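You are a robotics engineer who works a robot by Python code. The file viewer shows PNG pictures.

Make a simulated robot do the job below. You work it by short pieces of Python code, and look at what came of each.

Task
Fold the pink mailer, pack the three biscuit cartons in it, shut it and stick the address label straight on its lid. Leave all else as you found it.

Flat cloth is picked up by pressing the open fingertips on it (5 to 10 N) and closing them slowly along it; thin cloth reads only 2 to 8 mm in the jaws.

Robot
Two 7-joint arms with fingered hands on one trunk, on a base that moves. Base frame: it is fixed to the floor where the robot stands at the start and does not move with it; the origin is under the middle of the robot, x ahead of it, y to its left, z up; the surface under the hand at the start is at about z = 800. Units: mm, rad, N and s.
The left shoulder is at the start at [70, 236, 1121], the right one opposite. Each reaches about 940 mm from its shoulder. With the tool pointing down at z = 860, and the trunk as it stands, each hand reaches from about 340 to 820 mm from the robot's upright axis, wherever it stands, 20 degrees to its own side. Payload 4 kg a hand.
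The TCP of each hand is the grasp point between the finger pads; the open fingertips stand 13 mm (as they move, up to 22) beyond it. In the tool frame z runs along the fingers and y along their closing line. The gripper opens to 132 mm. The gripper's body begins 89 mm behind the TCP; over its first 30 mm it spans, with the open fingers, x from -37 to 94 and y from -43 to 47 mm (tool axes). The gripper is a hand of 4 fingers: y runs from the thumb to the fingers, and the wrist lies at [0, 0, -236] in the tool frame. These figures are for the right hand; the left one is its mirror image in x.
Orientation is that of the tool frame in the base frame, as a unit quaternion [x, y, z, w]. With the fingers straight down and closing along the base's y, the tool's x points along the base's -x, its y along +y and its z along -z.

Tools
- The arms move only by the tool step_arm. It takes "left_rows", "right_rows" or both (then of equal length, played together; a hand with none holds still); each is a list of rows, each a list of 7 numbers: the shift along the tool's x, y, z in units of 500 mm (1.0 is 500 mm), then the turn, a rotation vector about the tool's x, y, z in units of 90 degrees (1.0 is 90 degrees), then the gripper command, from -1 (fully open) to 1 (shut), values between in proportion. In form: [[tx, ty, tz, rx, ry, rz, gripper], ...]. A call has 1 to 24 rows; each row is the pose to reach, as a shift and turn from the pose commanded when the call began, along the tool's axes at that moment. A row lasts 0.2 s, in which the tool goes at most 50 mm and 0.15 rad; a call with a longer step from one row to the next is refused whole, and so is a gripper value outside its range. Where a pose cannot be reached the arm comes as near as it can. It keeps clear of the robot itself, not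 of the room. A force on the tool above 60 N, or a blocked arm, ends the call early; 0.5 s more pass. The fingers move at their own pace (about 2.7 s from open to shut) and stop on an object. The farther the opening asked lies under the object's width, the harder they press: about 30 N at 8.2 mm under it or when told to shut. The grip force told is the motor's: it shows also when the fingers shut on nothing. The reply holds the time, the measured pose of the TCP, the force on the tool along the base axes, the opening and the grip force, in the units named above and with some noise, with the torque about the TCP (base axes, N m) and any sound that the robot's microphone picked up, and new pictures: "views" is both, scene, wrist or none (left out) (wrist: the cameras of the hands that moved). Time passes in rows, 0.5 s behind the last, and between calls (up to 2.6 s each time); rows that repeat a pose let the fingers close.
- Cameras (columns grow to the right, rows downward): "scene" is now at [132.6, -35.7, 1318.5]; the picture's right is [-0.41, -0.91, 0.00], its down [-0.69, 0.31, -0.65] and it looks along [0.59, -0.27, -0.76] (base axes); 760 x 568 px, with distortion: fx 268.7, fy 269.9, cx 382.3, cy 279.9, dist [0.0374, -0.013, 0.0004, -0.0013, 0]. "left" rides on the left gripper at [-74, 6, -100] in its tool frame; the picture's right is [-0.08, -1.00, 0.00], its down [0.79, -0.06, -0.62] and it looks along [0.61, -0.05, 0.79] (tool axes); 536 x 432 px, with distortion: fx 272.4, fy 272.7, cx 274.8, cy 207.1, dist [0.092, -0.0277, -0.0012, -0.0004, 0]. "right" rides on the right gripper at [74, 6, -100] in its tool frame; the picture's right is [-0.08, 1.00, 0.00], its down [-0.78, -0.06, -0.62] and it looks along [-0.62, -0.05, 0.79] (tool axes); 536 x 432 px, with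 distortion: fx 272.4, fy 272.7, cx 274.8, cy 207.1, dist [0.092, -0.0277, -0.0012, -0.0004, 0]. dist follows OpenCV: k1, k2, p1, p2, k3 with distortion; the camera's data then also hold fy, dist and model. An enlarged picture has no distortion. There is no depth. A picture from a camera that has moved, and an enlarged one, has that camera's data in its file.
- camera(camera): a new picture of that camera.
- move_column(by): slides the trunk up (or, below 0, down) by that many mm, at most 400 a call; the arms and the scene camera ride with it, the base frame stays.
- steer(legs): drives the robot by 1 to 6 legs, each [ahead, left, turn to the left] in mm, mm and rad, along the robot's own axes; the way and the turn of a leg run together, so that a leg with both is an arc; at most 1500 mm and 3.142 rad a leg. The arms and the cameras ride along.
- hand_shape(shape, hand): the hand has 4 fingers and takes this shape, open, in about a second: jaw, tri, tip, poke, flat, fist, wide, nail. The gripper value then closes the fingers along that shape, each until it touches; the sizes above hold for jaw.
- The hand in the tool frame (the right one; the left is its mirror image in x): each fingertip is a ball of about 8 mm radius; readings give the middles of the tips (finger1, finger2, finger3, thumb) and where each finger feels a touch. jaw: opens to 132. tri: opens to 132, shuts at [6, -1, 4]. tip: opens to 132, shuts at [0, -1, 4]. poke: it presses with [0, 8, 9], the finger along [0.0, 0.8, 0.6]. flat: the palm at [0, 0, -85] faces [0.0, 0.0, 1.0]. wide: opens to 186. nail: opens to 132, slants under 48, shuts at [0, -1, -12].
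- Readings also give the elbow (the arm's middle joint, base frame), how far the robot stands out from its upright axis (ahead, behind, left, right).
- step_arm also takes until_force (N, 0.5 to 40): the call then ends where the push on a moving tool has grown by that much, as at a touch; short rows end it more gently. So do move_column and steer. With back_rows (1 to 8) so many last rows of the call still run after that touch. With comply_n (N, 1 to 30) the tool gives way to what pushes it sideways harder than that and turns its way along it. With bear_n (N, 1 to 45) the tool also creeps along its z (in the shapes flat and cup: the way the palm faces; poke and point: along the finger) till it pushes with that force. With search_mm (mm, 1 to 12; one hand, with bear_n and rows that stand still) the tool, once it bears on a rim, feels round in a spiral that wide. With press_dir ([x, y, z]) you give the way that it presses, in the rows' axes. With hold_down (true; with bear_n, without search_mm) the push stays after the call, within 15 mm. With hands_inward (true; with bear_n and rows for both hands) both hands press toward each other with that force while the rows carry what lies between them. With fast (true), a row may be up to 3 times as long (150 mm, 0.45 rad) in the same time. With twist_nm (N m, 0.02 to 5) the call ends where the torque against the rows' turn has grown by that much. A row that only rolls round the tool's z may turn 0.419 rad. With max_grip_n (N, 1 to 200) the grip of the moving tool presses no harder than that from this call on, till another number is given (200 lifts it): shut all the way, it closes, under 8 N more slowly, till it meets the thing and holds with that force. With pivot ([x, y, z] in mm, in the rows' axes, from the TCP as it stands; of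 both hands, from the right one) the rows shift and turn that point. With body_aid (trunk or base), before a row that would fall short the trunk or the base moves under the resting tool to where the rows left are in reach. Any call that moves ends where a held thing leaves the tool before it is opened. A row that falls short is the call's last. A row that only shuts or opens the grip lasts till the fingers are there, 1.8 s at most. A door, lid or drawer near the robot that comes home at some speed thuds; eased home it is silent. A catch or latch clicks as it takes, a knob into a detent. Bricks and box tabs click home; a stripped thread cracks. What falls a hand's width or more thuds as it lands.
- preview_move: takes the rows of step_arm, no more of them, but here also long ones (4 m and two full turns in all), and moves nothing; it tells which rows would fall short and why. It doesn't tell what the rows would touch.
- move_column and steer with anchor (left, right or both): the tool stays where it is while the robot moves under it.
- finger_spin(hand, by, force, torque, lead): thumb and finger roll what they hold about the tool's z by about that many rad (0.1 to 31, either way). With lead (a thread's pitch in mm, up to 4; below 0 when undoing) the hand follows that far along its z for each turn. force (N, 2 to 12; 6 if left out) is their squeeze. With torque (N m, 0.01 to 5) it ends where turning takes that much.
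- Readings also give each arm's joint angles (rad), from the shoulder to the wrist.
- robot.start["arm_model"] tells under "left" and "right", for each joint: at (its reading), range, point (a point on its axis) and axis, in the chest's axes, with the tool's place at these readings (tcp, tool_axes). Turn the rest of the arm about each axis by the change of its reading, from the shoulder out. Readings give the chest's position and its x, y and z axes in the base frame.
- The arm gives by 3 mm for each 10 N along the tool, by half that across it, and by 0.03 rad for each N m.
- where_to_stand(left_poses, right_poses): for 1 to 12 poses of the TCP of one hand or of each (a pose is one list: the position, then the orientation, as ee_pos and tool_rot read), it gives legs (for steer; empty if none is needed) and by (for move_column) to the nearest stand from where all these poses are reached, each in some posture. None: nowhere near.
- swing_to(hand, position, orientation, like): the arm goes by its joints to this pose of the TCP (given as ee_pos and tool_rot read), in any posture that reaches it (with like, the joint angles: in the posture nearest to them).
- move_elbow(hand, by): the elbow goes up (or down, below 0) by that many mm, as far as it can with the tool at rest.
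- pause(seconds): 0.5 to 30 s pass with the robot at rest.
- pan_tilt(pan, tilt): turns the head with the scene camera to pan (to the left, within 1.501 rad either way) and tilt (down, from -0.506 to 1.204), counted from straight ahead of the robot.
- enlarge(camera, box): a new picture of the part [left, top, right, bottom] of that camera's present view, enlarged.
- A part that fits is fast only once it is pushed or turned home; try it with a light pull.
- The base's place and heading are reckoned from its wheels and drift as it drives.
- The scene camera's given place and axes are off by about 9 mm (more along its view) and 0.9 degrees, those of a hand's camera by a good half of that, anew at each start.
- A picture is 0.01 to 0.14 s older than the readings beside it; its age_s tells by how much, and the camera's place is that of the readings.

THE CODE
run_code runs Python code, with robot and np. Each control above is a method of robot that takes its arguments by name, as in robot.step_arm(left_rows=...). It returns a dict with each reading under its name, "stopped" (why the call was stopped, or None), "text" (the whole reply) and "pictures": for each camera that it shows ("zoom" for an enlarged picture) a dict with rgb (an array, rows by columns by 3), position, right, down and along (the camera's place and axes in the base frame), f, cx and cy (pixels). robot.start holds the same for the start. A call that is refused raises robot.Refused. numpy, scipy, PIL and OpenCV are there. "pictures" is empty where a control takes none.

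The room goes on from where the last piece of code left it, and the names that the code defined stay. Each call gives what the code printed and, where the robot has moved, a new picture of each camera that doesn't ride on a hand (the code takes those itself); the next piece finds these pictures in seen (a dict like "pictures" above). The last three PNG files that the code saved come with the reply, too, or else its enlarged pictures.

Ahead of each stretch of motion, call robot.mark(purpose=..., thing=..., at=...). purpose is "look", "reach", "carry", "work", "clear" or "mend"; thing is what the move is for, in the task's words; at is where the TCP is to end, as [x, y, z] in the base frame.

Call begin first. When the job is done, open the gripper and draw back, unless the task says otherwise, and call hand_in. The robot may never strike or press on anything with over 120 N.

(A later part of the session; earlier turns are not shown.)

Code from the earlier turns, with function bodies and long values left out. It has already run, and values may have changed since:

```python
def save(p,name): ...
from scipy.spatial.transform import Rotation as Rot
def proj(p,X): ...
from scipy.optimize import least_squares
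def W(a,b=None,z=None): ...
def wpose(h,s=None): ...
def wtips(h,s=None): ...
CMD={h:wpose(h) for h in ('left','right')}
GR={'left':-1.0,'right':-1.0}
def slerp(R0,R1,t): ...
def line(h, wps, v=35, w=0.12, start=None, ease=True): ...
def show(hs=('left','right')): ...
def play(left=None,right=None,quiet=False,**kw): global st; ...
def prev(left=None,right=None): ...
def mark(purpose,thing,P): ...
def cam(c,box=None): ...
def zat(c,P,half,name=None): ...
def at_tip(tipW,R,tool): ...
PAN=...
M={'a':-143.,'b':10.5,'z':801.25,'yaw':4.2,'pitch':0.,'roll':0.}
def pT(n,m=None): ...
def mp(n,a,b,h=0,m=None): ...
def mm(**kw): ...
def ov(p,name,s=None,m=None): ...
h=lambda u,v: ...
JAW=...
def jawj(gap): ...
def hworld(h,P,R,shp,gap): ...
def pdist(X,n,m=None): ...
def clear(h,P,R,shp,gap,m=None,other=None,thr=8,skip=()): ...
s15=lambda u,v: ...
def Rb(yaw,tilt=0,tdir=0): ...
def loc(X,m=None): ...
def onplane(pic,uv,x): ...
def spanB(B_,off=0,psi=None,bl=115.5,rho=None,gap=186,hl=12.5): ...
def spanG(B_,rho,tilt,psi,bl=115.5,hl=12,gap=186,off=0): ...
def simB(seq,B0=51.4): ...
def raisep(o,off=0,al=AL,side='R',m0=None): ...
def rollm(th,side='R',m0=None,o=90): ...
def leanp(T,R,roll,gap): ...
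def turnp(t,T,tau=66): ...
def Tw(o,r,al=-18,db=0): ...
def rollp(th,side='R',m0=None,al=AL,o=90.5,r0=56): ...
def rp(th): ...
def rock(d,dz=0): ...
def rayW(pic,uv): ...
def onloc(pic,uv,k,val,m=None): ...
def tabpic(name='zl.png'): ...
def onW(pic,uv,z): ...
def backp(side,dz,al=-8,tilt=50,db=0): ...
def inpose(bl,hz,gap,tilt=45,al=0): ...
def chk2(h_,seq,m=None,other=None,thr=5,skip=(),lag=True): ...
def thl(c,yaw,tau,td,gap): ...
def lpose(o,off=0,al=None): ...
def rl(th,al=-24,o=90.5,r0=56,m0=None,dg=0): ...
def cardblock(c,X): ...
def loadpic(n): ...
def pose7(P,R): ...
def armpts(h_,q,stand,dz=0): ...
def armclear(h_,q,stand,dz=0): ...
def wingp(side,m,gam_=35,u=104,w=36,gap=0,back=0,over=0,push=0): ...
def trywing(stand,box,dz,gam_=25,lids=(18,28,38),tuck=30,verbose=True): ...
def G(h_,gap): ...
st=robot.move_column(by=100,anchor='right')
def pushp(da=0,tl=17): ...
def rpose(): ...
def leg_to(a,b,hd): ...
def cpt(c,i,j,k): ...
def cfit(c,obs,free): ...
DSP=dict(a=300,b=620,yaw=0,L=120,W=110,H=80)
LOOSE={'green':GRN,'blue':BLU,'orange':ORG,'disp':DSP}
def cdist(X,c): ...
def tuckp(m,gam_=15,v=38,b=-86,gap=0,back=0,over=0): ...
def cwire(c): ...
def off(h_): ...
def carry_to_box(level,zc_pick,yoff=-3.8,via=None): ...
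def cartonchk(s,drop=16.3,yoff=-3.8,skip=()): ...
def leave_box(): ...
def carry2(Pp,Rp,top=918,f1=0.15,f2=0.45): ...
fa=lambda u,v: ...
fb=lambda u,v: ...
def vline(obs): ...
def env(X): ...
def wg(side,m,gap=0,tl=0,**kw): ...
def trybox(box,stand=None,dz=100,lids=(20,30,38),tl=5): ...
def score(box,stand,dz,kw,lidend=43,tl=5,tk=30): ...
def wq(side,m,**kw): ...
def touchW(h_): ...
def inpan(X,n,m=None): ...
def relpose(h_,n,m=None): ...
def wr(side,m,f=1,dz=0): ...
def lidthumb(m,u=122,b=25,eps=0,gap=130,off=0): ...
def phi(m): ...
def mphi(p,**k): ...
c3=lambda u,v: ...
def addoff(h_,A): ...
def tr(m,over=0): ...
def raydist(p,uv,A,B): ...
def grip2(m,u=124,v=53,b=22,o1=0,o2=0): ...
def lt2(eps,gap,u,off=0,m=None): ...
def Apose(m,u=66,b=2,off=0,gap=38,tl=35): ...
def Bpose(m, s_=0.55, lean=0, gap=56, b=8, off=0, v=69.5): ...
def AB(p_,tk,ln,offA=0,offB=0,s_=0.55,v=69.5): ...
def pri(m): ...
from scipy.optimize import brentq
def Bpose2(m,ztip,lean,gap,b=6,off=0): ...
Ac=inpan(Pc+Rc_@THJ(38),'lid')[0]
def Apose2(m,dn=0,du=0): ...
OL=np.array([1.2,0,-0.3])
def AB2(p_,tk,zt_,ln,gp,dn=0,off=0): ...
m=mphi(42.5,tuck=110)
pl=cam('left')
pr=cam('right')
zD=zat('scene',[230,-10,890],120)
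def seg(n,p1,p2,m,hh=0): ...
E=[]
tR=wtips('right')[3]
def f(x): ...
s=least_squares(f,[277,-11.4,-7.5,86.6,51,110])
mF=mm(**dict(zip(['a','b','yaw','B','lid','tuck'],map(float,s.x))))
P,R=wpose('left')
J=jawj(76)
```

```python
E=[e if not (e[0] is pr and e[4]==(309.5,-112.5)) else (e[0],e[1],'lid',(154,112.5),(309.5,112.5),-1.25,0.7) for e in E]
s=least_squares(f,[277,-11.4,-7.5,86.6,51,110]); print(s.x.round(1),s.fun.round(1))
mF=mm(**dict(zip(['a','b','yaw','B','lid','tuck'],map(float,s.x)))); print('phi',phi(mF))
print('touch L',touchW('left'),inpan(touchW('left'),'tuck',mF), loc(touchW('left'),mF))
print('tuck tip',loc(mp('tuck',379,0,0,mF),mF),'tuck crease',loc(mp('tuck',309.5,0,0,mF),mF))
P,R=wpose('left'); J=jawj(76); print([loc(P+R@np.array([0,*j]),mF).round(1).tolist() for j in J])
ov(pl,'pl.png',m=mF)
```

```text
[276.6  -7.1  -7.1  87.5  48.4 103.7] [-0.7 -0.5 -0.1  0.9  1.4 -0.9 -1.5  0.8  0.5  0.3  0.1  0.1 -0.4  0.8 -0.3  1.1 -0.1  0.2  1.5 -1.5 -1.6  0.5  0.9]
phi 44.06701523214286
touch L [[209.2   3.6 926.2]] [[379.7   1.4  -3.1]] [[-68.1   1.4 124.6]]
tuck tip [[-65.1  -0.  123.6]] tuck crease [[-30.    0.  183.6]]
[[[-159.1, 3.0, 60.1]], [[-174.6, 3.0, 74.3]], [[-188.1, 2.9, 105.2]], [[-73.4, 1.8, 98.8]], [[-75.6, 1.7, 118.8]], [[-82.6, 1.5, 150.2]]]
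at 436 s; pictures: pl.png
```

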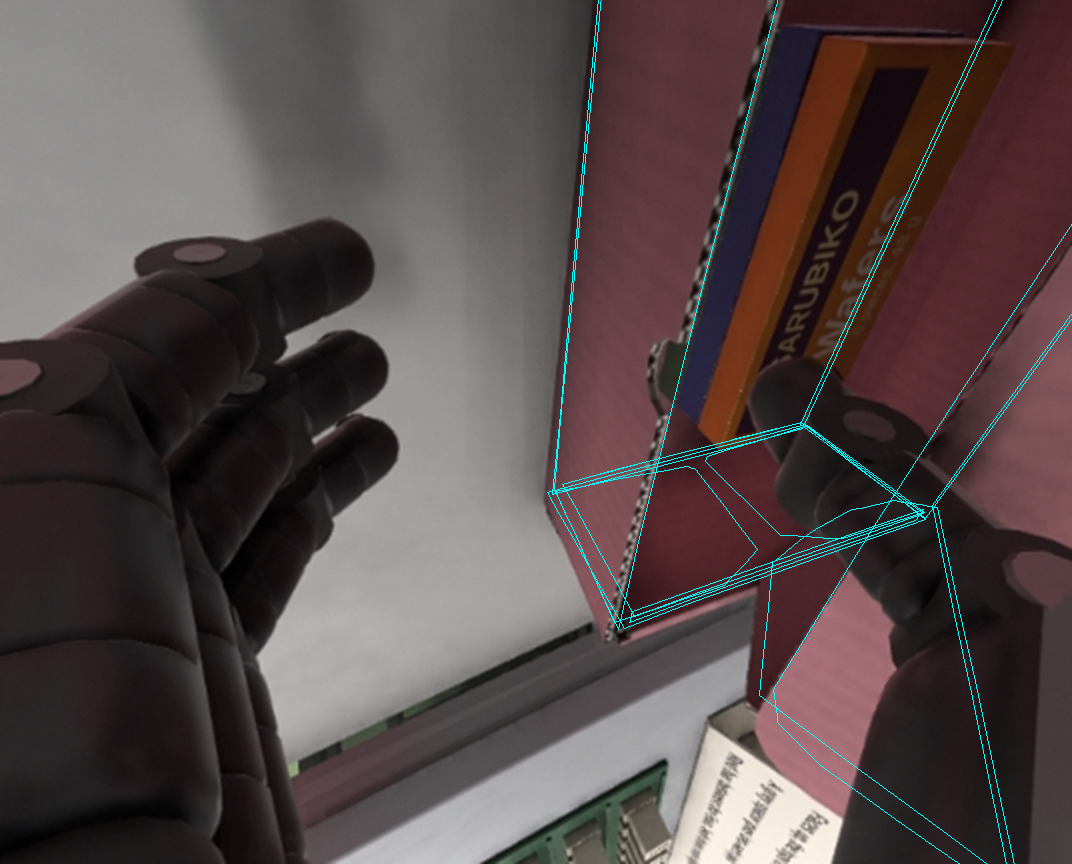

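```python
M.update(mF); print(Ac,OL)
Ac=inpan(wtips('right')[3],'lid')[0]; Ac[2]=-9.5; print('Ac',Ac)
tc=np.array([0.2,-63.3,-17.4])
P0,R0=wpose('left'); Ctip=mp('tuck',379,1.4,0); off0=touchW('left')[0]-Ctip
def hookpose(ph,tk,ln):
    m=mphi(ph,tuck=tk); R=Rb(180,abs(ln),0 if ln>0 else 180)
    return at_tip(mp('tuck',379,1.4,0,m)+off0,R,tc),R,GR['left']
for ph,tk,ln in [(44,104,24),(43,106,9),(42,107,-6)]:
    m=mphi(ph,tuck=tk); L=hookpose(ph,tk,ln); A_=Apose2(m,9)
    print(ph,L[0].round(1),loc(L[0]+L[1]@np.array([0,*jawj(76)[3]])).round(1),clear('left',L[0],L[1],'jaw',76,m,('right',A_[0],A_[1],'jaw',38),thr=25))
for ph,tk,zt,ln in [(39,107,902,-5),(36,106,899,-4),(33,105,897,0),(30,104,896,6),(25,102.5,893,15),(21,101,891,22)]:
    m=mphi(ph,tuck=tk); L=Bpose2(m,zt,ln,76,b=2); A_=Apose2(m,11)
    print(ph,L[0].round(1),loc(L[0]+L[1]@np.array([0,*jawj(76)[3]])).round(1),loc(mp('tuck',379,0,0,m)).round(1),clear('left',L[0],L[1],'jaw',76,m,('right',A_[0],A_[1],'jaw',38),thr=20))
print(CMD['right'][0],Apose2(M,9)[0])
```

```text
[209.5   2.6  -8.9] [ 1.2  0.  -0.3]
Ac [212.3  -1.8  -9.5]
44 [159.2  10.  884.2] [[-73.1   1.7  98.4]] {'F:thtip': 16.5, 'tuck:th0': 0.2, 'tuck:th1': 1.3, 'tuck:thtip': 12.4}
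43 [151.5  10.9 895. ] [[-78.3   1.7  97. ]] {'F:th0': 23.1, 'F:thtip': 13.1, 'tuck:th0': 0.7, 'tuck:th1': 1.3, 'tuck:th2': 22.6, 'tuck:thtip': 13.2, 'hand:palm': 18.3}
42 [146.9  11.5 908.3] [[-83.6   1.7  97.8]] {'F:th0': 22.5, 'F:thtip': 12.9, 'tuck:th0': 1.1, 'tuck:th1': 0.9, 'tuck:th2': 13.5, 'tuck:thtip': 14.0, 'hand:block': 18.2, 'hand:palm': -9.4, 'hand:th2': 11.7, 'hand:wrist': 14.3}
39 [149.   10.9 910.2] [[-81.3   1.3 100.4]] [[-65.1  -0.  108.8]] {'F:thtip': 15.8, 'tuck:th0': 0.3, 'tuck:th1': 1.1, 'tuck:th2': 12.6, 'tuck:thtip': 5.5, 'hand:block': 16.9, 'hand:palm': -11.7, 'hand:th2': 5.8, 'hand:wrist': 15.8}
36 [147.9  11.  906.3] [[-82.3   1.3  97.4]] [[-67.8  -0.  101.5]] {'F:thtip': 12.7, 'lid:th1': 18.5, 'lid:th2': 18.1, 'tuck:th0': 0.3, 'tuck:th1': 1.0, 'tuck:th2': 11.9, 'tuck:thtip': 3.3, 'hand:block': 18.1, 'hand:palm': -10.5, 'hand:th2': 6.6, 'hand:wrist': 16.8}
33 [148.1  11.  901. ] [[-81.7   1.4  95.4]] [[-70.1   0.   94. ]] {'F:thtip': 10.8, 'lid:th1': 13.7, 'lid:th2': 16.0, 'tuck:th0': 0.3, 'tuck:th1': 1.2, 'tuck:th2': 13.3, 'tuck:thtip': 2.2, 'hand:palm': -4.4, 'hand:th2': 9.8}
30 [149.2  10.8 895. ] [[-80.4   1.4  94.4]] [[-72.1  -0.   86.4]] {'F:thtip': 10.1, 'lid:th1': 10.4, 'lid:th2': 16.7, 'tuck:th0': 0.5, 'tuck:th1': 2.0, 'tuck:th2': 16.2, 'tuck:thtip': 1.0, 'hand:palm': 4.1, 'hand:th2': 14.0}
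25 [149.7  10.8 884.4] [[-80.7   1.4  91.4]] [[-74.2   0.   73.3]] {'F:th0': 17.0, 'F:thtip': 7.1, 'lid:th1': 11.5, 'tuck:th0': 2.4, 'tuck:th1': 4.6, 'tuck:thtip': 1.0, 'hand:palm': 18.9}
21 [150.6  10.7 876.7] [[-81.2   1.4  89.4]] [[-75.5   0.   62.7]] {'F:th0': 14.7, 'F:thtip': 5.1, 'lid:th0': 17.7, 'lid:th1': 11.8, 'tuck:th0': 3.5, 'tuck:th1': 6.8, 'tuck:thtip': 1.0}
[323.3   7.6 935.3] [319.6   8.1 937.8]
at 436 s; pictures: none, as the robot has not moved
```

```python
def hdist(L,A_,gl=76,gr=38):
    X,r,N=hworld('left',L[0],L[1],'jaw',gl); X2,r2,N2=hworld('right',A_[0],A_[1],'jaw',gr)
    D=np.linalg.norm(X[:,None]-X2[None],axis=2)-r[:,None]-r2[None]; i,j=np.unravel_index(D.argmin(),D.shape); return round(D[i,j],1),str(N[i]),str(N2[j])
def RL(ln,sd):
    R=Rb(180,abs(ln),0 if ln>0 else 180); ax=pT('base')[0][:,0]
    return Rot.from_rotvec(-ax*np.radians(sd)).as_matrix()@R
def hookpose(ph,tk,ln,sd=0):
    m=mphi(ph,tuck=tk); R=RL(ln,sd)
    return at_tip(mp('tuck',379,1.4,0,m)+off0,R,tc),R,GR['left']
def Bpose3(m,ztip,lean,sd,gap=76,b=2,off=0):
    R=RL(lean,sd); J=jawj(gap); Bx_,t_=pT('base',m)
    sph=[(J[3]+(J[4]-J[3])*t,9 if t==0 else 8) for t in np.linspace(0,1,6)[:-1]]+[(J[4],10.3)]+[(J[4]+(J[5]-J[4])*t,8) for t in np.linspace(0,1,8)[1:-1]]+[(J[5],11.5)]
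    def pose(al):
        T=t_+Bx_@np.array([al,b,0]); T[2]=ztip; return at_tip(T,R,[0,*J[3]])
    def d(al):
        P=pose(al); X=np.array([P+R@np.array([0,*c]) for c,_ in sph]); return (pdist(X,'tuck',m)-np.array([r_ for _,r_ in sph])).min()-off
    al=-170
    while d(al)>0 and al<0: al+=2
    return pose(brentq(d,al-2,al)),R,G('left',gap)
for sd in (0,8,14):
    m=mphi(42,tuck=107); L=hookpose(42,107,-6,sd); A_=Apose2(m,9); print(sd,(L[1]@[0,0,-236]).round(),hdist(L,A_))
    m=mphi(37,tuck=107); L=Bpose3(m,900,-5,sd); A_=Apose2(m,11); print('   ',hdist(L,A_))
print(Apose2(M,9)[0]-CMD['right'][0])
```

```text
0 [ 24.  -3. 235.] (np.float64(15.6), 'palm', 'cam')
    (np.float64(12.3), 'palm', 'cam')
8 [ 29.  29. 232.] (np.float64(22.1), 'palm', 'cam')
    (np.float64(19.6), 'palm', 'cam')
14 [ 32.  53. 228.] (np.float64(28.3), 'palm', 'cam')
    (np.float64(26.8), 'palm', 'cam')
[-3.7  0.5  2.5]
at 436 s; pictures: none, as the robot has not moved
```

```python
OA=CMD['right'][0]-Apose2(M,0)[0]; OL=CMD['left'][0]-wpose('left')[0]; print(OA,OL)
def AP(m,k=1.0):
    A_=Apose2(m,0); return A_[0]+OA*k,A_[1],A_[2]
Ls=[];Rs=[]
for t in np.linspace(0,1,7)[1:]:
    ph=44-2*t; tk=104+3*t; L=hookpose(ph,tk,24-30*t,12*t); Ls.append((L[0]+OL,L[1],L[2])); Rs.append(AP(mphi(ph,tuck=tk)))
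K0=Ls[-1]; m2=mphi(36,tuck=106.5); K1=Bpose3(m2,899,-4,12); K1=(K1[0]+OL,K1[1],K1[2])
for t in np.linspace(0,1,6)[1:]:
    Ls.append((K0[0]+(K1[0]-K0[0])*t,slerp(K0[1],K1[1],t),K0[2])); Rs.append(AP(mphi(42-6*t,tuck=107),1+0.25*t))
print(K0[0],K1[0]); prev(Ls,Rs)
mark('mend','pink mailer tuck flap',K1[0])
r=play(Ls,Rs); print(st['left_touch'],st['right_touch'])
pl=cam('left'); ov(pl,'pl.png',m=m2)
```

```text
[-2.5  0.2 -9. ] [ 0.9 -0.2 -0.3]
[147.6   9.1 908.3] [149.5  12.3 905.9]
every row is in reach
left fingertips at the last pose, as now bent (base frame): [[504.0, -405.0, 899.0], [493.0, -425.0, 904.0], [483.0, -445.0, 909.0], [576.0, -471.0, 899.0]]
right fingertips at the last pose, as now bent (base frame): [[680.0, -476.0, 939.0], [700.0, -488.0, 939.0], [720.0, -499.0, 938.0], [678.0, -527.0, 910.0]]
  >> left_touch: [-, -, -, [-0.9, -70.8, -46.1]] | right_touch: [-, -, -, [5.6, -29.8, 13.4]] | left joints allow a turn about the tool's z of: [3.316, -2.967] | right joints allow a turn about the tool's z of: [2.269, -4.538]
left P [147.5  12.4 904.8] err [-2.   0.2 -1.1] rerr 0.3 F [-6.6  0.7  0.1] gap 75.7 gf 0.0 q [1.89, 0.29, -2.014, 1.888, -0.927, 0.215, 0.18]
    tips [[104.4, 40.6, 898.0], [101.0, 18.1, 902.5], [98.7, -3.2, 908.0], [193.6, 4.7, 898.2]]
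right P [318.8   6.4 933.6] err [ 2.4 -2.   6. ] rerr 0.9 F [ 6.6 -0.6  9.7] gap 35.8 gf 0.0 q [1.834, 0.302, -2.192, 1.332, -0.473, 0.654, 1.225]
    tips [[299.7, 34.0, 945.1], [322.0, 29.1, 944.4], [345.0, 27.7, 944.0], [315.4, -13.8, 915.1]]
[None, None, None, [-0.9, -70.8, -46.1]] [None, None, None, [5.6, -29.8, 13.4]]
at 438 s; pictures: scene, pl.png
```

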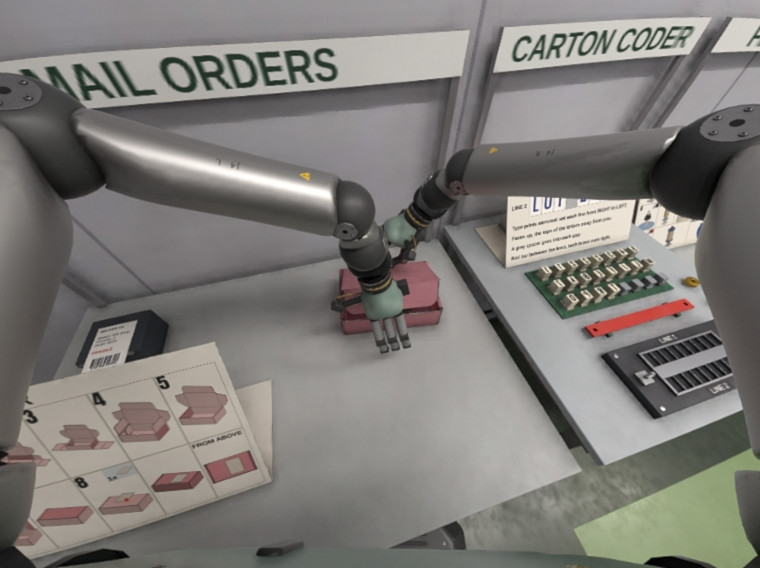

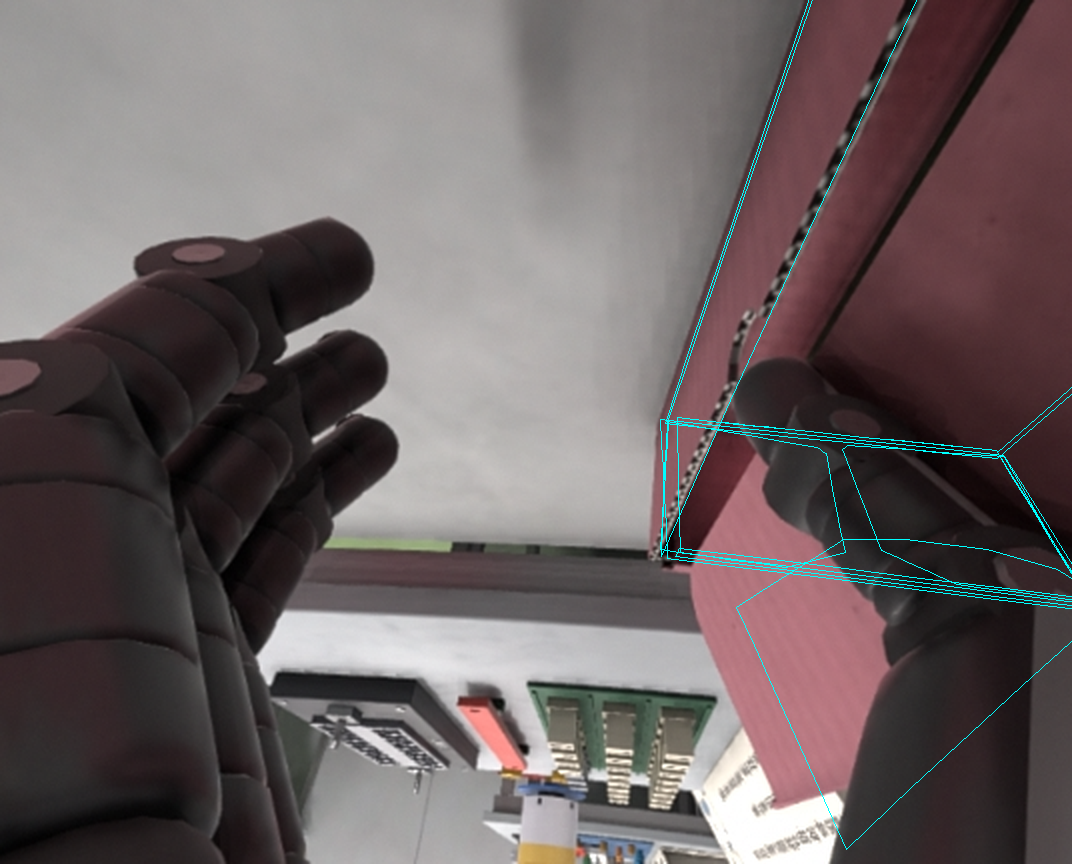

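```python
pr=cam('right'); zD=zat('scene',[230,-10,880],90)
save(zD,'zD.png'); ov(pr,'pr.png',m=m2); 
z=cam('left',[300,120,536,310]); save(z,'zl.png')
```

```text
at 438 s; pictures: zD.png, pr.png, zl.png
```

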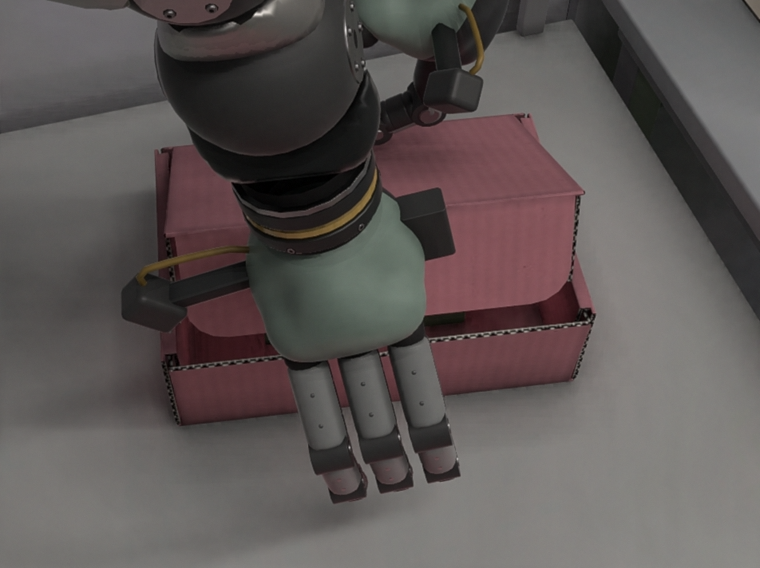

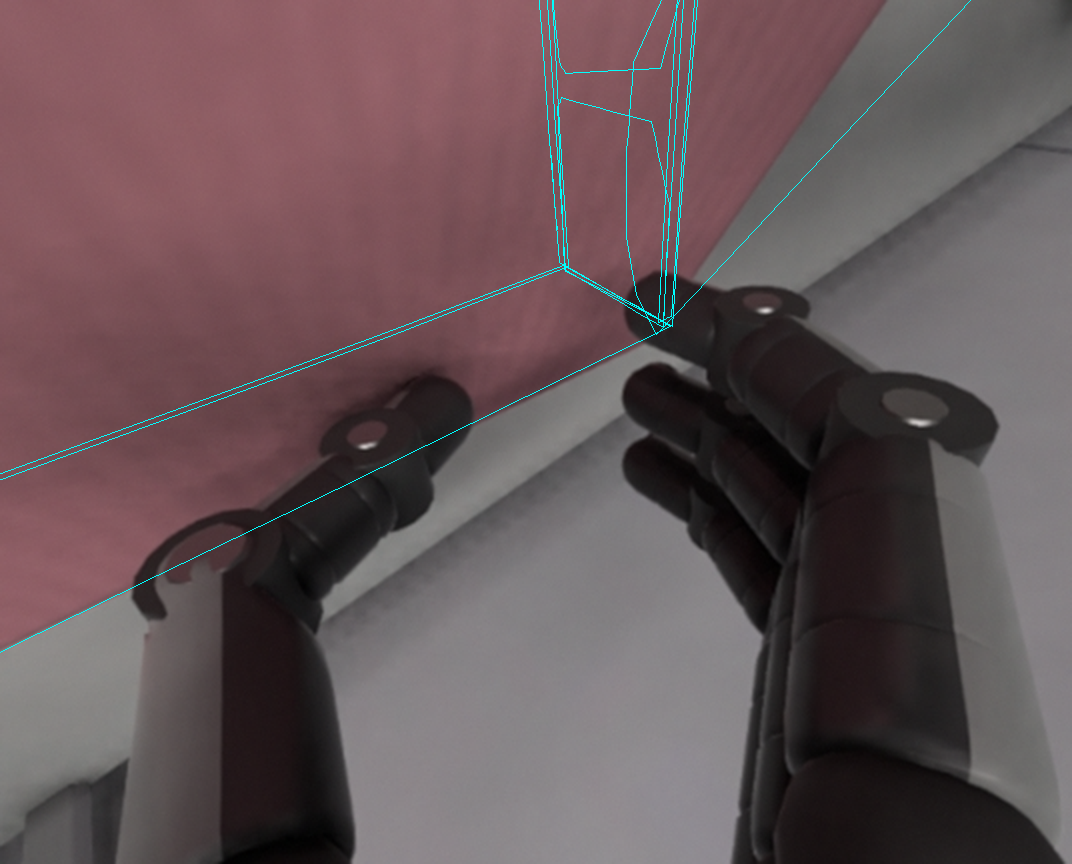

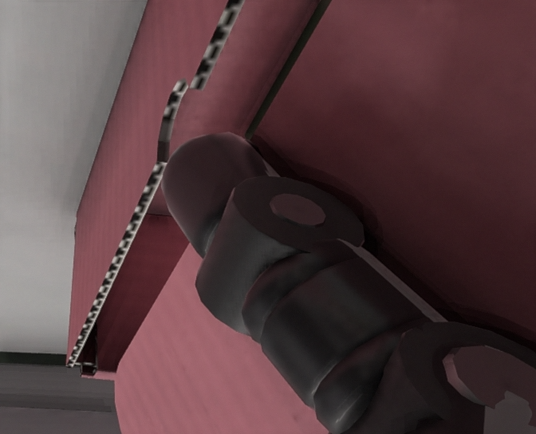

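```python
E=[]
for uv in [(1025,0),(920,175),(815,350)]: E.append((pl,h(*uv),'tuck',(379,-88),(379,88),0,1))
for uv in [(720,675),(776,802)]: E.append((pl,h(*uv),'tuck',(309.5,-108.5),(360,-107),0,0.5))
for uv in [(780,804),(838,792)]: E.append((pl,h(*uv),'tuck',(309.5,-108.5),(309.5,108),0,0.5))
for uv in [(903,10),(830,180),(770,300),(710,435),(660,550)]: E.append((pl,h(*uv),'F',(-154.5,-120),(-154.5,120),0,1))
for uv in [(800,15),(680,380)]: E.append((pl,h(*uv),'F',(-78.5,-120),(-78.5,120),-1.25,1))
for uv in [(0,640),(560,375)]: E.append((pr,h(*uv),'lid',(154,-112.5),(154,112.5),-1.25,1))
for uv in [(700,260),(885,0)]: E.append((pr,h(*uv),'lid',(154,112.5),(309.5,112.5),-1.25,0.7))
Pn=[(zD,(584,192),'lid',309.5,-112.5),(zD,(165,233),'lid',309.5,112.5),(zD,(592,321),'F',-154.5,-120),(zD,(168,371),'F',-154.5,120),(zD,(573,380),'F',-78.5,-120),(zD,(180,424),'F',-78.5,120)]
for uv in [(220,336),(500,307)]: E.append((zD,uv,'tuck',(379,-88),(379,88),0,0.6))
def refit(E,Pn,x0,free=('a','b','yaw','B','lid','tuck'),touch=True):
    tR=wtips('right')[3]
    def f(x):
        m=mm(**dict(zip(free,x[:-2]))); r=[]
        for p,uv,n,p1,p2,hh,w in E: r.append(w*raydist(p,np.array(uv,float)+(x[-2:] if p is zD else 0),*seg(n,p1,p2,m,hh)))
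        for p,uv,n,a,b in Pn:
            X=W(mp(n,a,b,0,m)); d=(X-p['position'])@p['along']; r+=list(0.7*(proj(p,X)[0]-uv-(x[-2:] if p is zD else 0))*d/p['f'])
        if touch: r.append(1.0*(inpan(tR,'lid',m)[0,2]+9.0))
        r.append((m['B']-87)*0.5); r+=list(x[-2:]*0.1)
        return np.array(r)
    s=least_squares(f,list(x0)+[0,0]); print(s.x.round(1),s.fun.round(1))
    m=mm(**dict(zip(free,map(float,s.x[:-2])))); print('phi',phi(m)); return m
mF=refit(E,Pn,[277,-8,-7.1,87,57,106])
print('touch L',inpan(touchW('left'),'tuck',mF), loc(touchW('left'),mF))
print('tuck tip',loc(mp('tuck',379,0,0,mF),mF),'crease',loc(mp('tuck',309.5,0,0,mF),mF))
P,R=wpose('left'); J=jawj(76); X=np.array([P+R@np.array([0,*j]) for j in J[3:]]); print(loc(X,mF).round(1),inpan(X,'tuck',mF).round(1))
ov(pl,'pl.png',m=mF); ov(zD,'zD.png',m=mF)
```

```text
[276.  -13.9  -7.5  90.4  58.  101.5   1.9  -1.4] [-0.   0.1  0.2 -0.5 -0.8  1.1  0.4  0.6 -0.4  0.4  0.1 -0.1 -0.2 -2.   1.5  1.5  0.5  0.9 -0.6  0.4  0.5 -0.6 -0.5  1.  -0.7 -0.1  0.9 -0.5 -2.2 -0.4  2.1
  0.4 -3.1  1.7  0.2 -0.1]
phi 31.531107451199418
touch L [[323.   17.9   2.5]] [[-57.   17.9 143.3]]
tuck tip [[-78.5   0.   91.5]] crease [[-54.6   0.  156.8]]
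[[-83.2   7.2  96.1]
 [-75.7  11.  114.4]
 [-67.3  17.3 144.7]] [[376.4   7.2  -6. ]
 [356.6  11.   -5.2]
 [325.2  17.3  -7.7]]
at 438 s; pictures: pl.png, zD.png
```

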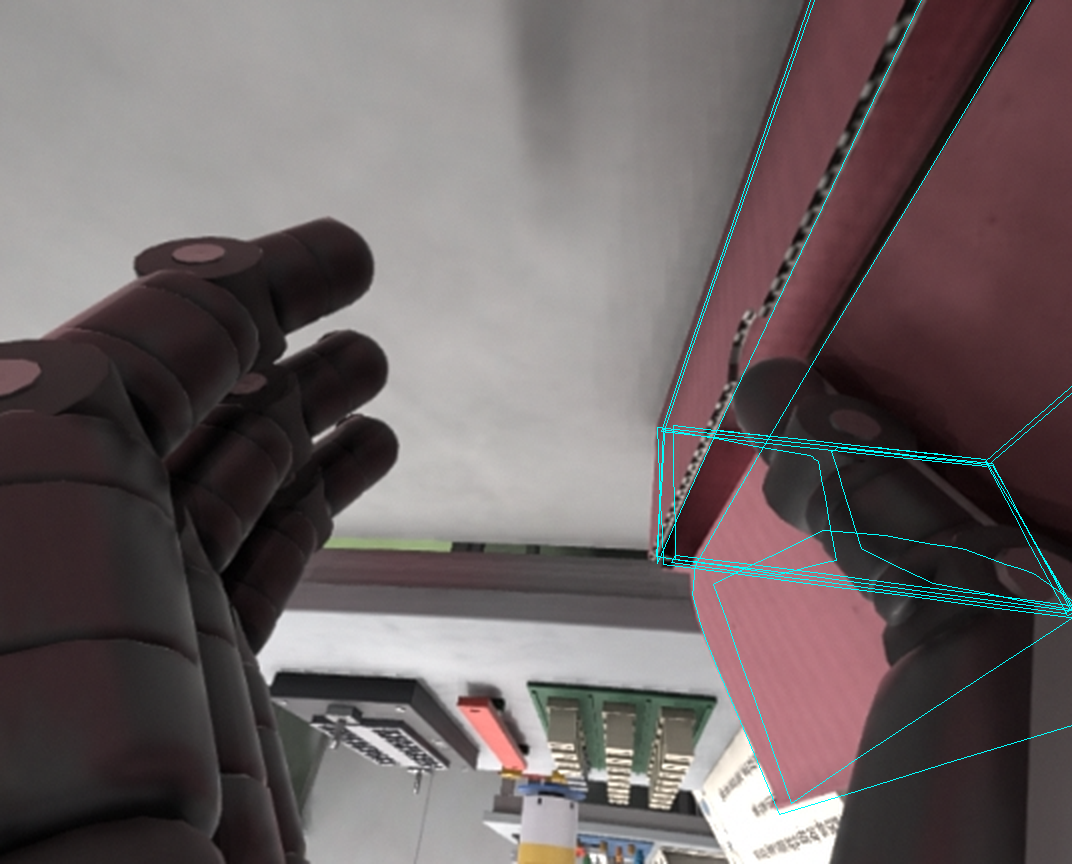

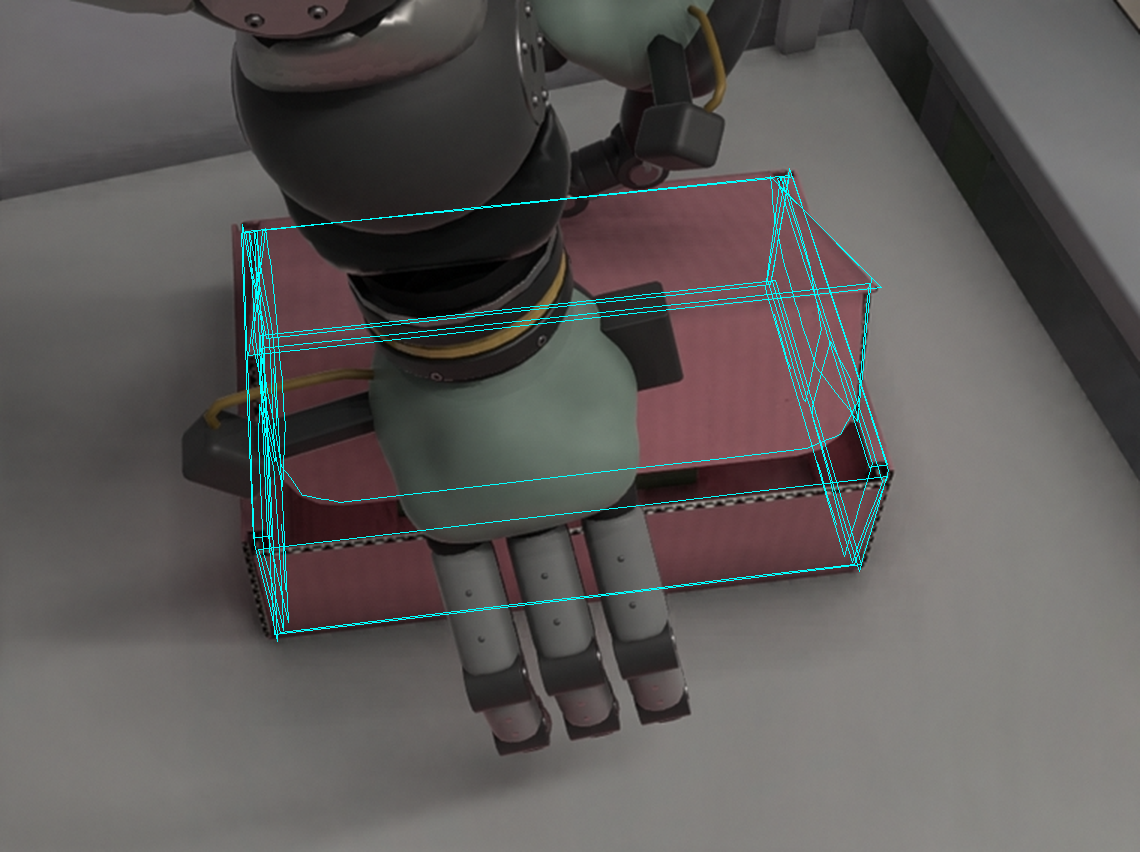

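```python
M.update(mF); M['a']+=2.5
Ac=inpan(wtips('right')[3],'lid')[0]; print(Ac); Ac[2]=-9.5
OA=CMD['right'][0]-Apose2(M,0)[0]; print(OA)
keys=[(28,103,897,3,10),(24,102,894,13,6),(19,100.5,891.5,22,3)]
Ls=[];Rs=[];p0=31.5; K0=(CMD['left'][0],CMD['left'][1],GR['left'])
for ph,tk,zt,ln,sd in keys:
    m=mphi(ph,tuck=tk); K1=Bpose3(m,zt,ln,sd,b=7); K1=(K1[0]+np.array([0.8,0,0]),K1[1],K1[2])
    print(ph,loc(K1[0]+K1[1]@np.array([0,*jawj(76)[3]])).round(1),loc(mp('tuck',379,0,0,m)).round(1),hdist(K1,AP(m)),clear('left',K1[0],K1[1],'jaw',76,m,thr=10))
    for t in (1/3,2/3,1):
        Ls.append((K0[0]+(K1[0]-K0[0])*t,slerp(K0[1],K1[1],t),K0[2])); Rs.append(AP(mphi(p0+(ph-p0)*t)))
    K0=K1;p0=ph
print(loc(wtips('left')[3]))
mark('work','pink mailer lid',Rs[-1][0])
r=play(Ls,Rs); print(st['left_touch'],st['right_touch'])
pl=cam('left'); ov(pl,'pl.png',m=m); zD=zat('scene',[230,-10,880],90); ov(zD,'zD.png',m=m)
```

```text
[209.1   4.1 -10.8]
[-1.5  0.9 -6.3]
28 [[-84.8   6.5  95.4]] [[-77.4   0.   81.4]] (np.float64(35.4), 'palm', 'cam') {'lid:th1': 4.6, 'tuck:th0': -0.5, 'tuck:th1': 0.4, 'tuck:thtip': 1.5}
24 [[-83.7   6.5  92.4]] [[-78.6   0.   70.8]] (np.float64(47.0), 'palm', 'cam') {'F:thtip': 7.6, 'lid:th1': 7.5, 'tuck:th0': 0.7, 'tuck:th1': 2.6, 'tuck:thtip': 0.2}
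19 [[-84.1   6.5  89.9]] [[-79.4   0.   57.4]] (np.float64(53.0), 'th1', 'cam') {'F:thtip': 5.0, 'lid:th1': 8.2, 'tuck:th0': 2.4, 'tuck:th1': 5.3, 'tuck:thtip': 0.2}
[[-86.5   6.7  96.7]]
  >> left_touch: [-, -, -, [-2.9, -53.5, 13.6]] | right_touch: [-, -, -, [5.6, -30.9, 14.2]] | left joints allow a turn about the tool's z of: [3.316, -2.443] | right joints allow a turn about the tool's z of: [2.269, -4.538]
left P [149.4  10.1 876.1] err [-0.9  0.7 -1.1] rerr 0.4 F [-4.7  1.4 -1.9] gap 76.5 gf 0.1 q [1.929, -0.019, -2.093, 2.016, -1.107, -0.241, 0.562]
    tips [[111.8, 37.5, 853.1], [108.4, 14.6, 853.7], [105.5, -7.2, 855.8], [194.1, 4.4, 890.2]]
right P [313.7   8.1 922. ] err [ 4.2 -1.2  4.4] rerr 0.6 F [ 3.9 -0.6  8.4] gap 37.1 gf 0.1 q [1.82, 0.312, -2.189, 1.356, -0.471, 0.63, 1.223]
    tips [[294.7, 35.7, 933.6], [316.9, 30.8, 932.8], [339.9, 29.3, 932.3], [311.0, -13.3, 903.2]]
[None, None, None, [-2.9, -53.5, 13.6]] [None, None, None, [5.6, -30.9, 14.2]]
at 441 s; pictures: scene, pl.png, zD.png
```

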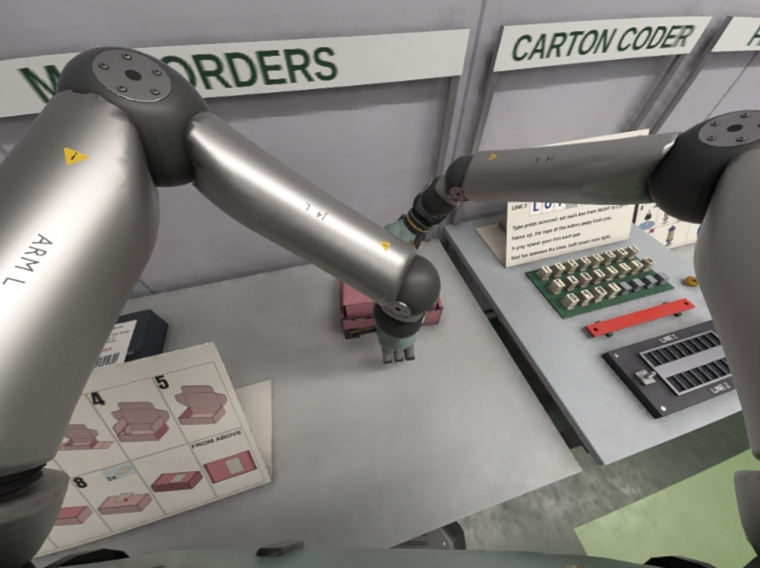

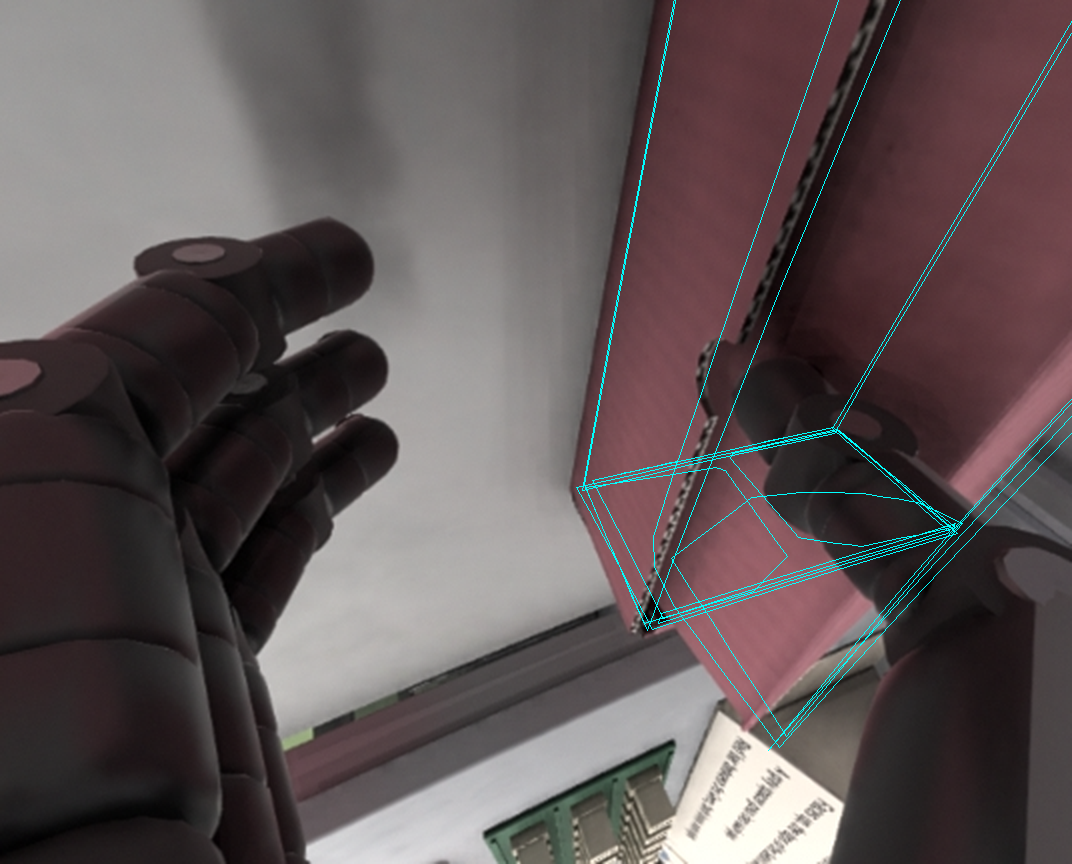

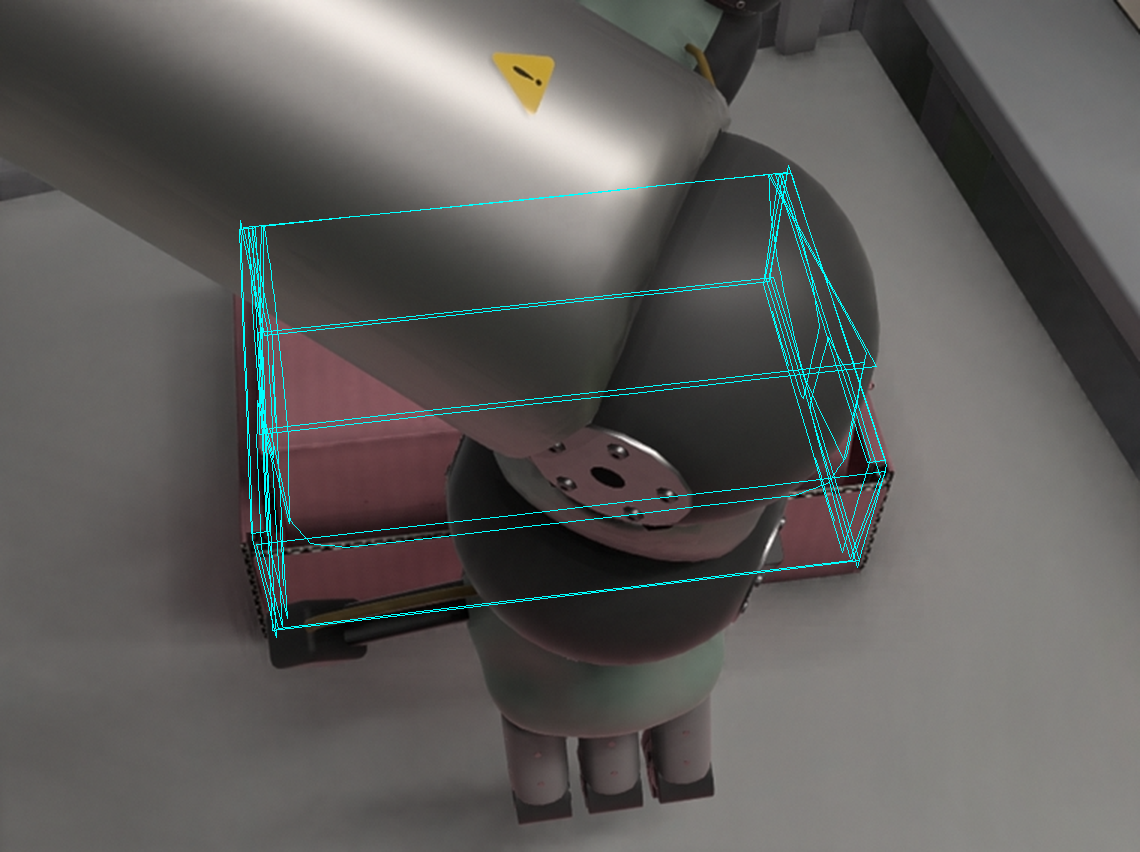

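```python
M['a']-=2; M.update(mphi(17,tuck=97))
Ac=inpan(wtips('right')[3],'lid')[0]; print(Ac)
OA=CMD['right'][0]-Apose2(M,0)[0]; print(OA)
P,R=CMD['left']; Bx=pT('base')[0]
Ls=line('left',[(P+Bx@[-14,0,3],None),(P+Bx@[-40,10,30],None),(P+Bx@[-50,25,75],None)],v=12)
n=len(Ls); print(n)
Rs=[]
for i in range(n):
    t=max(0,(i-1)/(n-2)); A_=Apose2(mphi(17-18*t),0); Rs.append((A_[0]+OA*np.array([1-0.6*t,1,1+0.25*t]),A_[1],A_[2]))
mark('work','pink mailer lid',Rs[-1][0])
r=play(Ls,Rs); print(st['left_touch'],st['right_touch'])
m=mphi(0,tuck=90)
pl=cam('left'); ov(pl,'pl.png',m=m); zD=zat('scene',[230,-10,880],90); ov(zD,'zD.png',m=m)
```

```text
[203.5   4.4 -12.2]
[-4.8  1.3 -5.5]
11
  >> right_touch: [-, -, -, [-5.5, -29.6, 13.7]] | left joints allow a turn about the tool's z of: [3.84, -2.269] | right joints allow a turn about the tool's z of: [2.269, -4.538]
left P [103.4  41.3 953.2] err [-0.7  0.1  1.1] rerr 0.3 F [-0.2  0.   0.3] gap 76.5 gf 0.2 q [2.1, 0.042, -1.927, 2.262, -1.216, -0.108, 0.752]
    tips [[65.9, 68.7, 929.9], [62.5, 45.8, 930.6], [59.6, 24.0, 932.7], [148.7, 35.3, 968.7]]
right P [305.2   7.5 903.9] err [-1.2 -2.4  2.4] rerr 0.4 F [ 2.2 -1.3  7.4] gap 36.1 gf 0.1 q [1.803, 0.311, -2.218, 1.368, -0.435, 0.609, 1.23]
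    tips [[286.3, 35.1, 915.6], [308.5, 30.3, 914.7], [331.5, 28.8, 914.1], [302.2, -12.8, 885.8]]
Traceback (most recent call last):
  File "code246", line 11, in <module>
    r=play(Ls,Rs); print(st['left_touch'],st['right_touch'])
                         ~~^^^^^^^^^^^^^^
KeyError: 'left_touch'
at 443 s; pictures: scene
```

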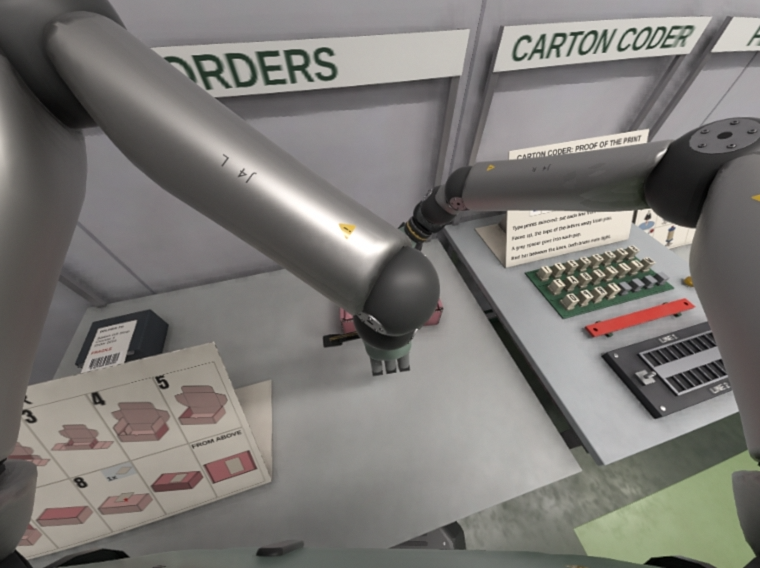

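```python
m=mphi(0,tuck=90)
pl=cam('left'); ov(pl,'pl.png',m=m); pr=cam('right'); ov(pr,'pr.png',m=m); zl=zat('left',[200,-10,870],90,'zl.png'); print(inpan(wtips('right')[3],'lid',m))
```

```text
[[206.5   3.9  -8.7]]
at 443 s; pictures: pl.png, pr.png, zl.png
```

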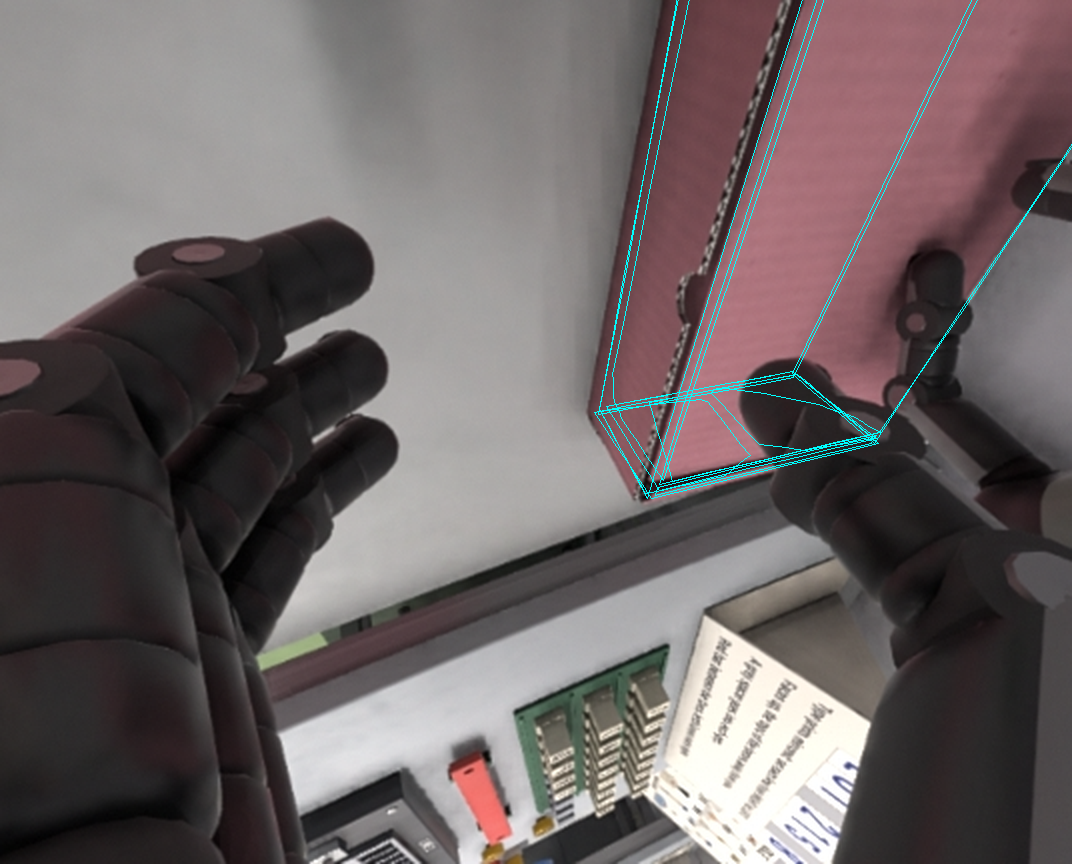

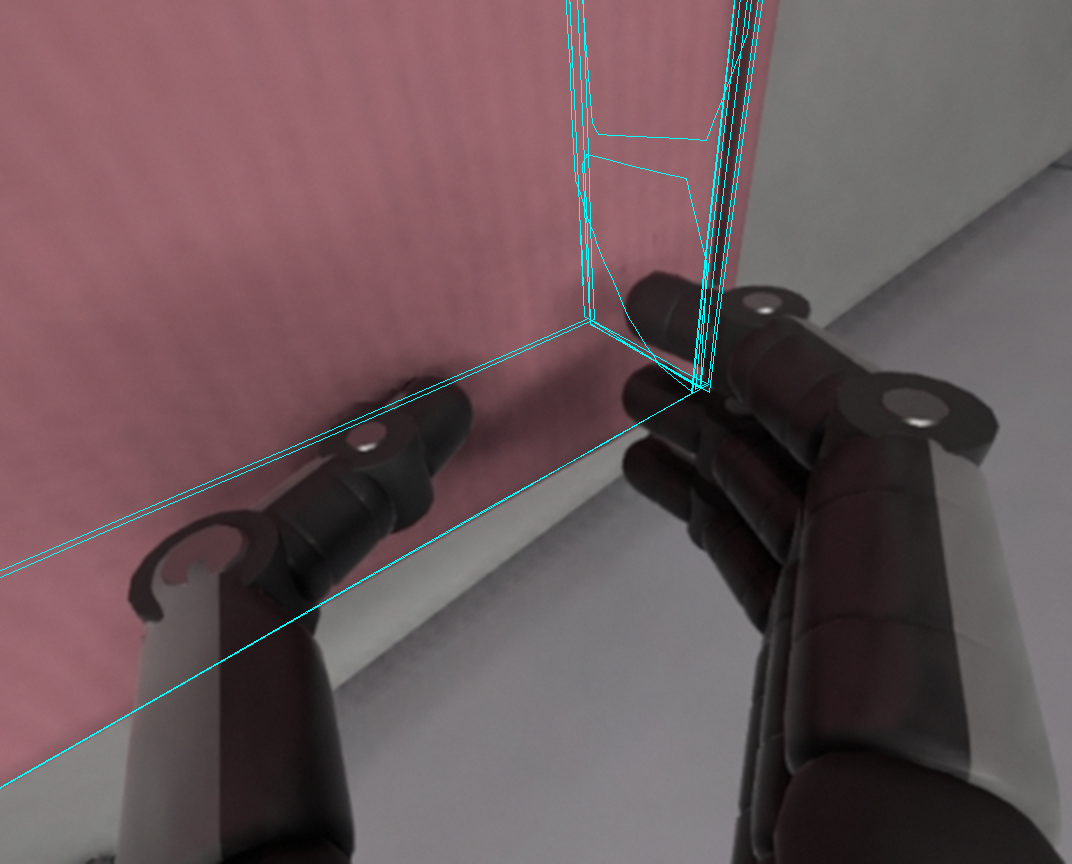

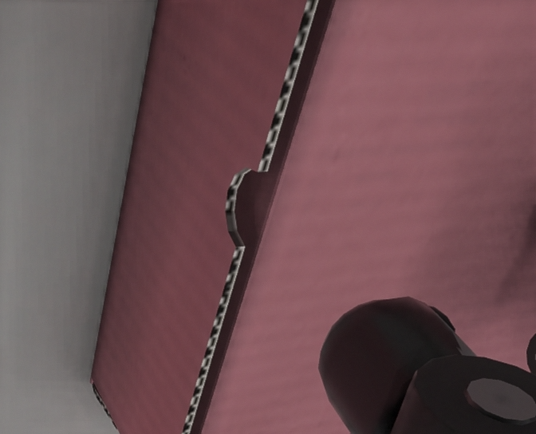

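```python
z1=cam('scene',[60,290,200,395]); save(z1,'z1.png'); z2=cam('scene',[80,410,280,560]); save(z2,'z2.png'); z3=cam('scene',[75,455,175,530]); save(z3,'z3.png')
print(DSP,LOOSE)
```

```text
{'a': 309.1896573119449, 'b': 613.979668484445, 'yaw': 2.553890251565538, 'L': 107.15836338789927, 'W': 117.34005548537955, 'H': 72.84985858185891} {'disp': {'a': 309.1896573119449, 'b': 613.979668484445, 'yaw': 2.553890251565538, 'L': 107.15836338789927, 'W': 117.34005548537955, 'H': 72.84985858185891}, 'stack': {'a': 271.5, 'b': -18.2, 'yaw': 73.60306498688456, 'L': 134, 'W': 57, 'H': 42, 'z': 803}}
at 443 s; pictures: z1.png, z2.png, z3.png
```

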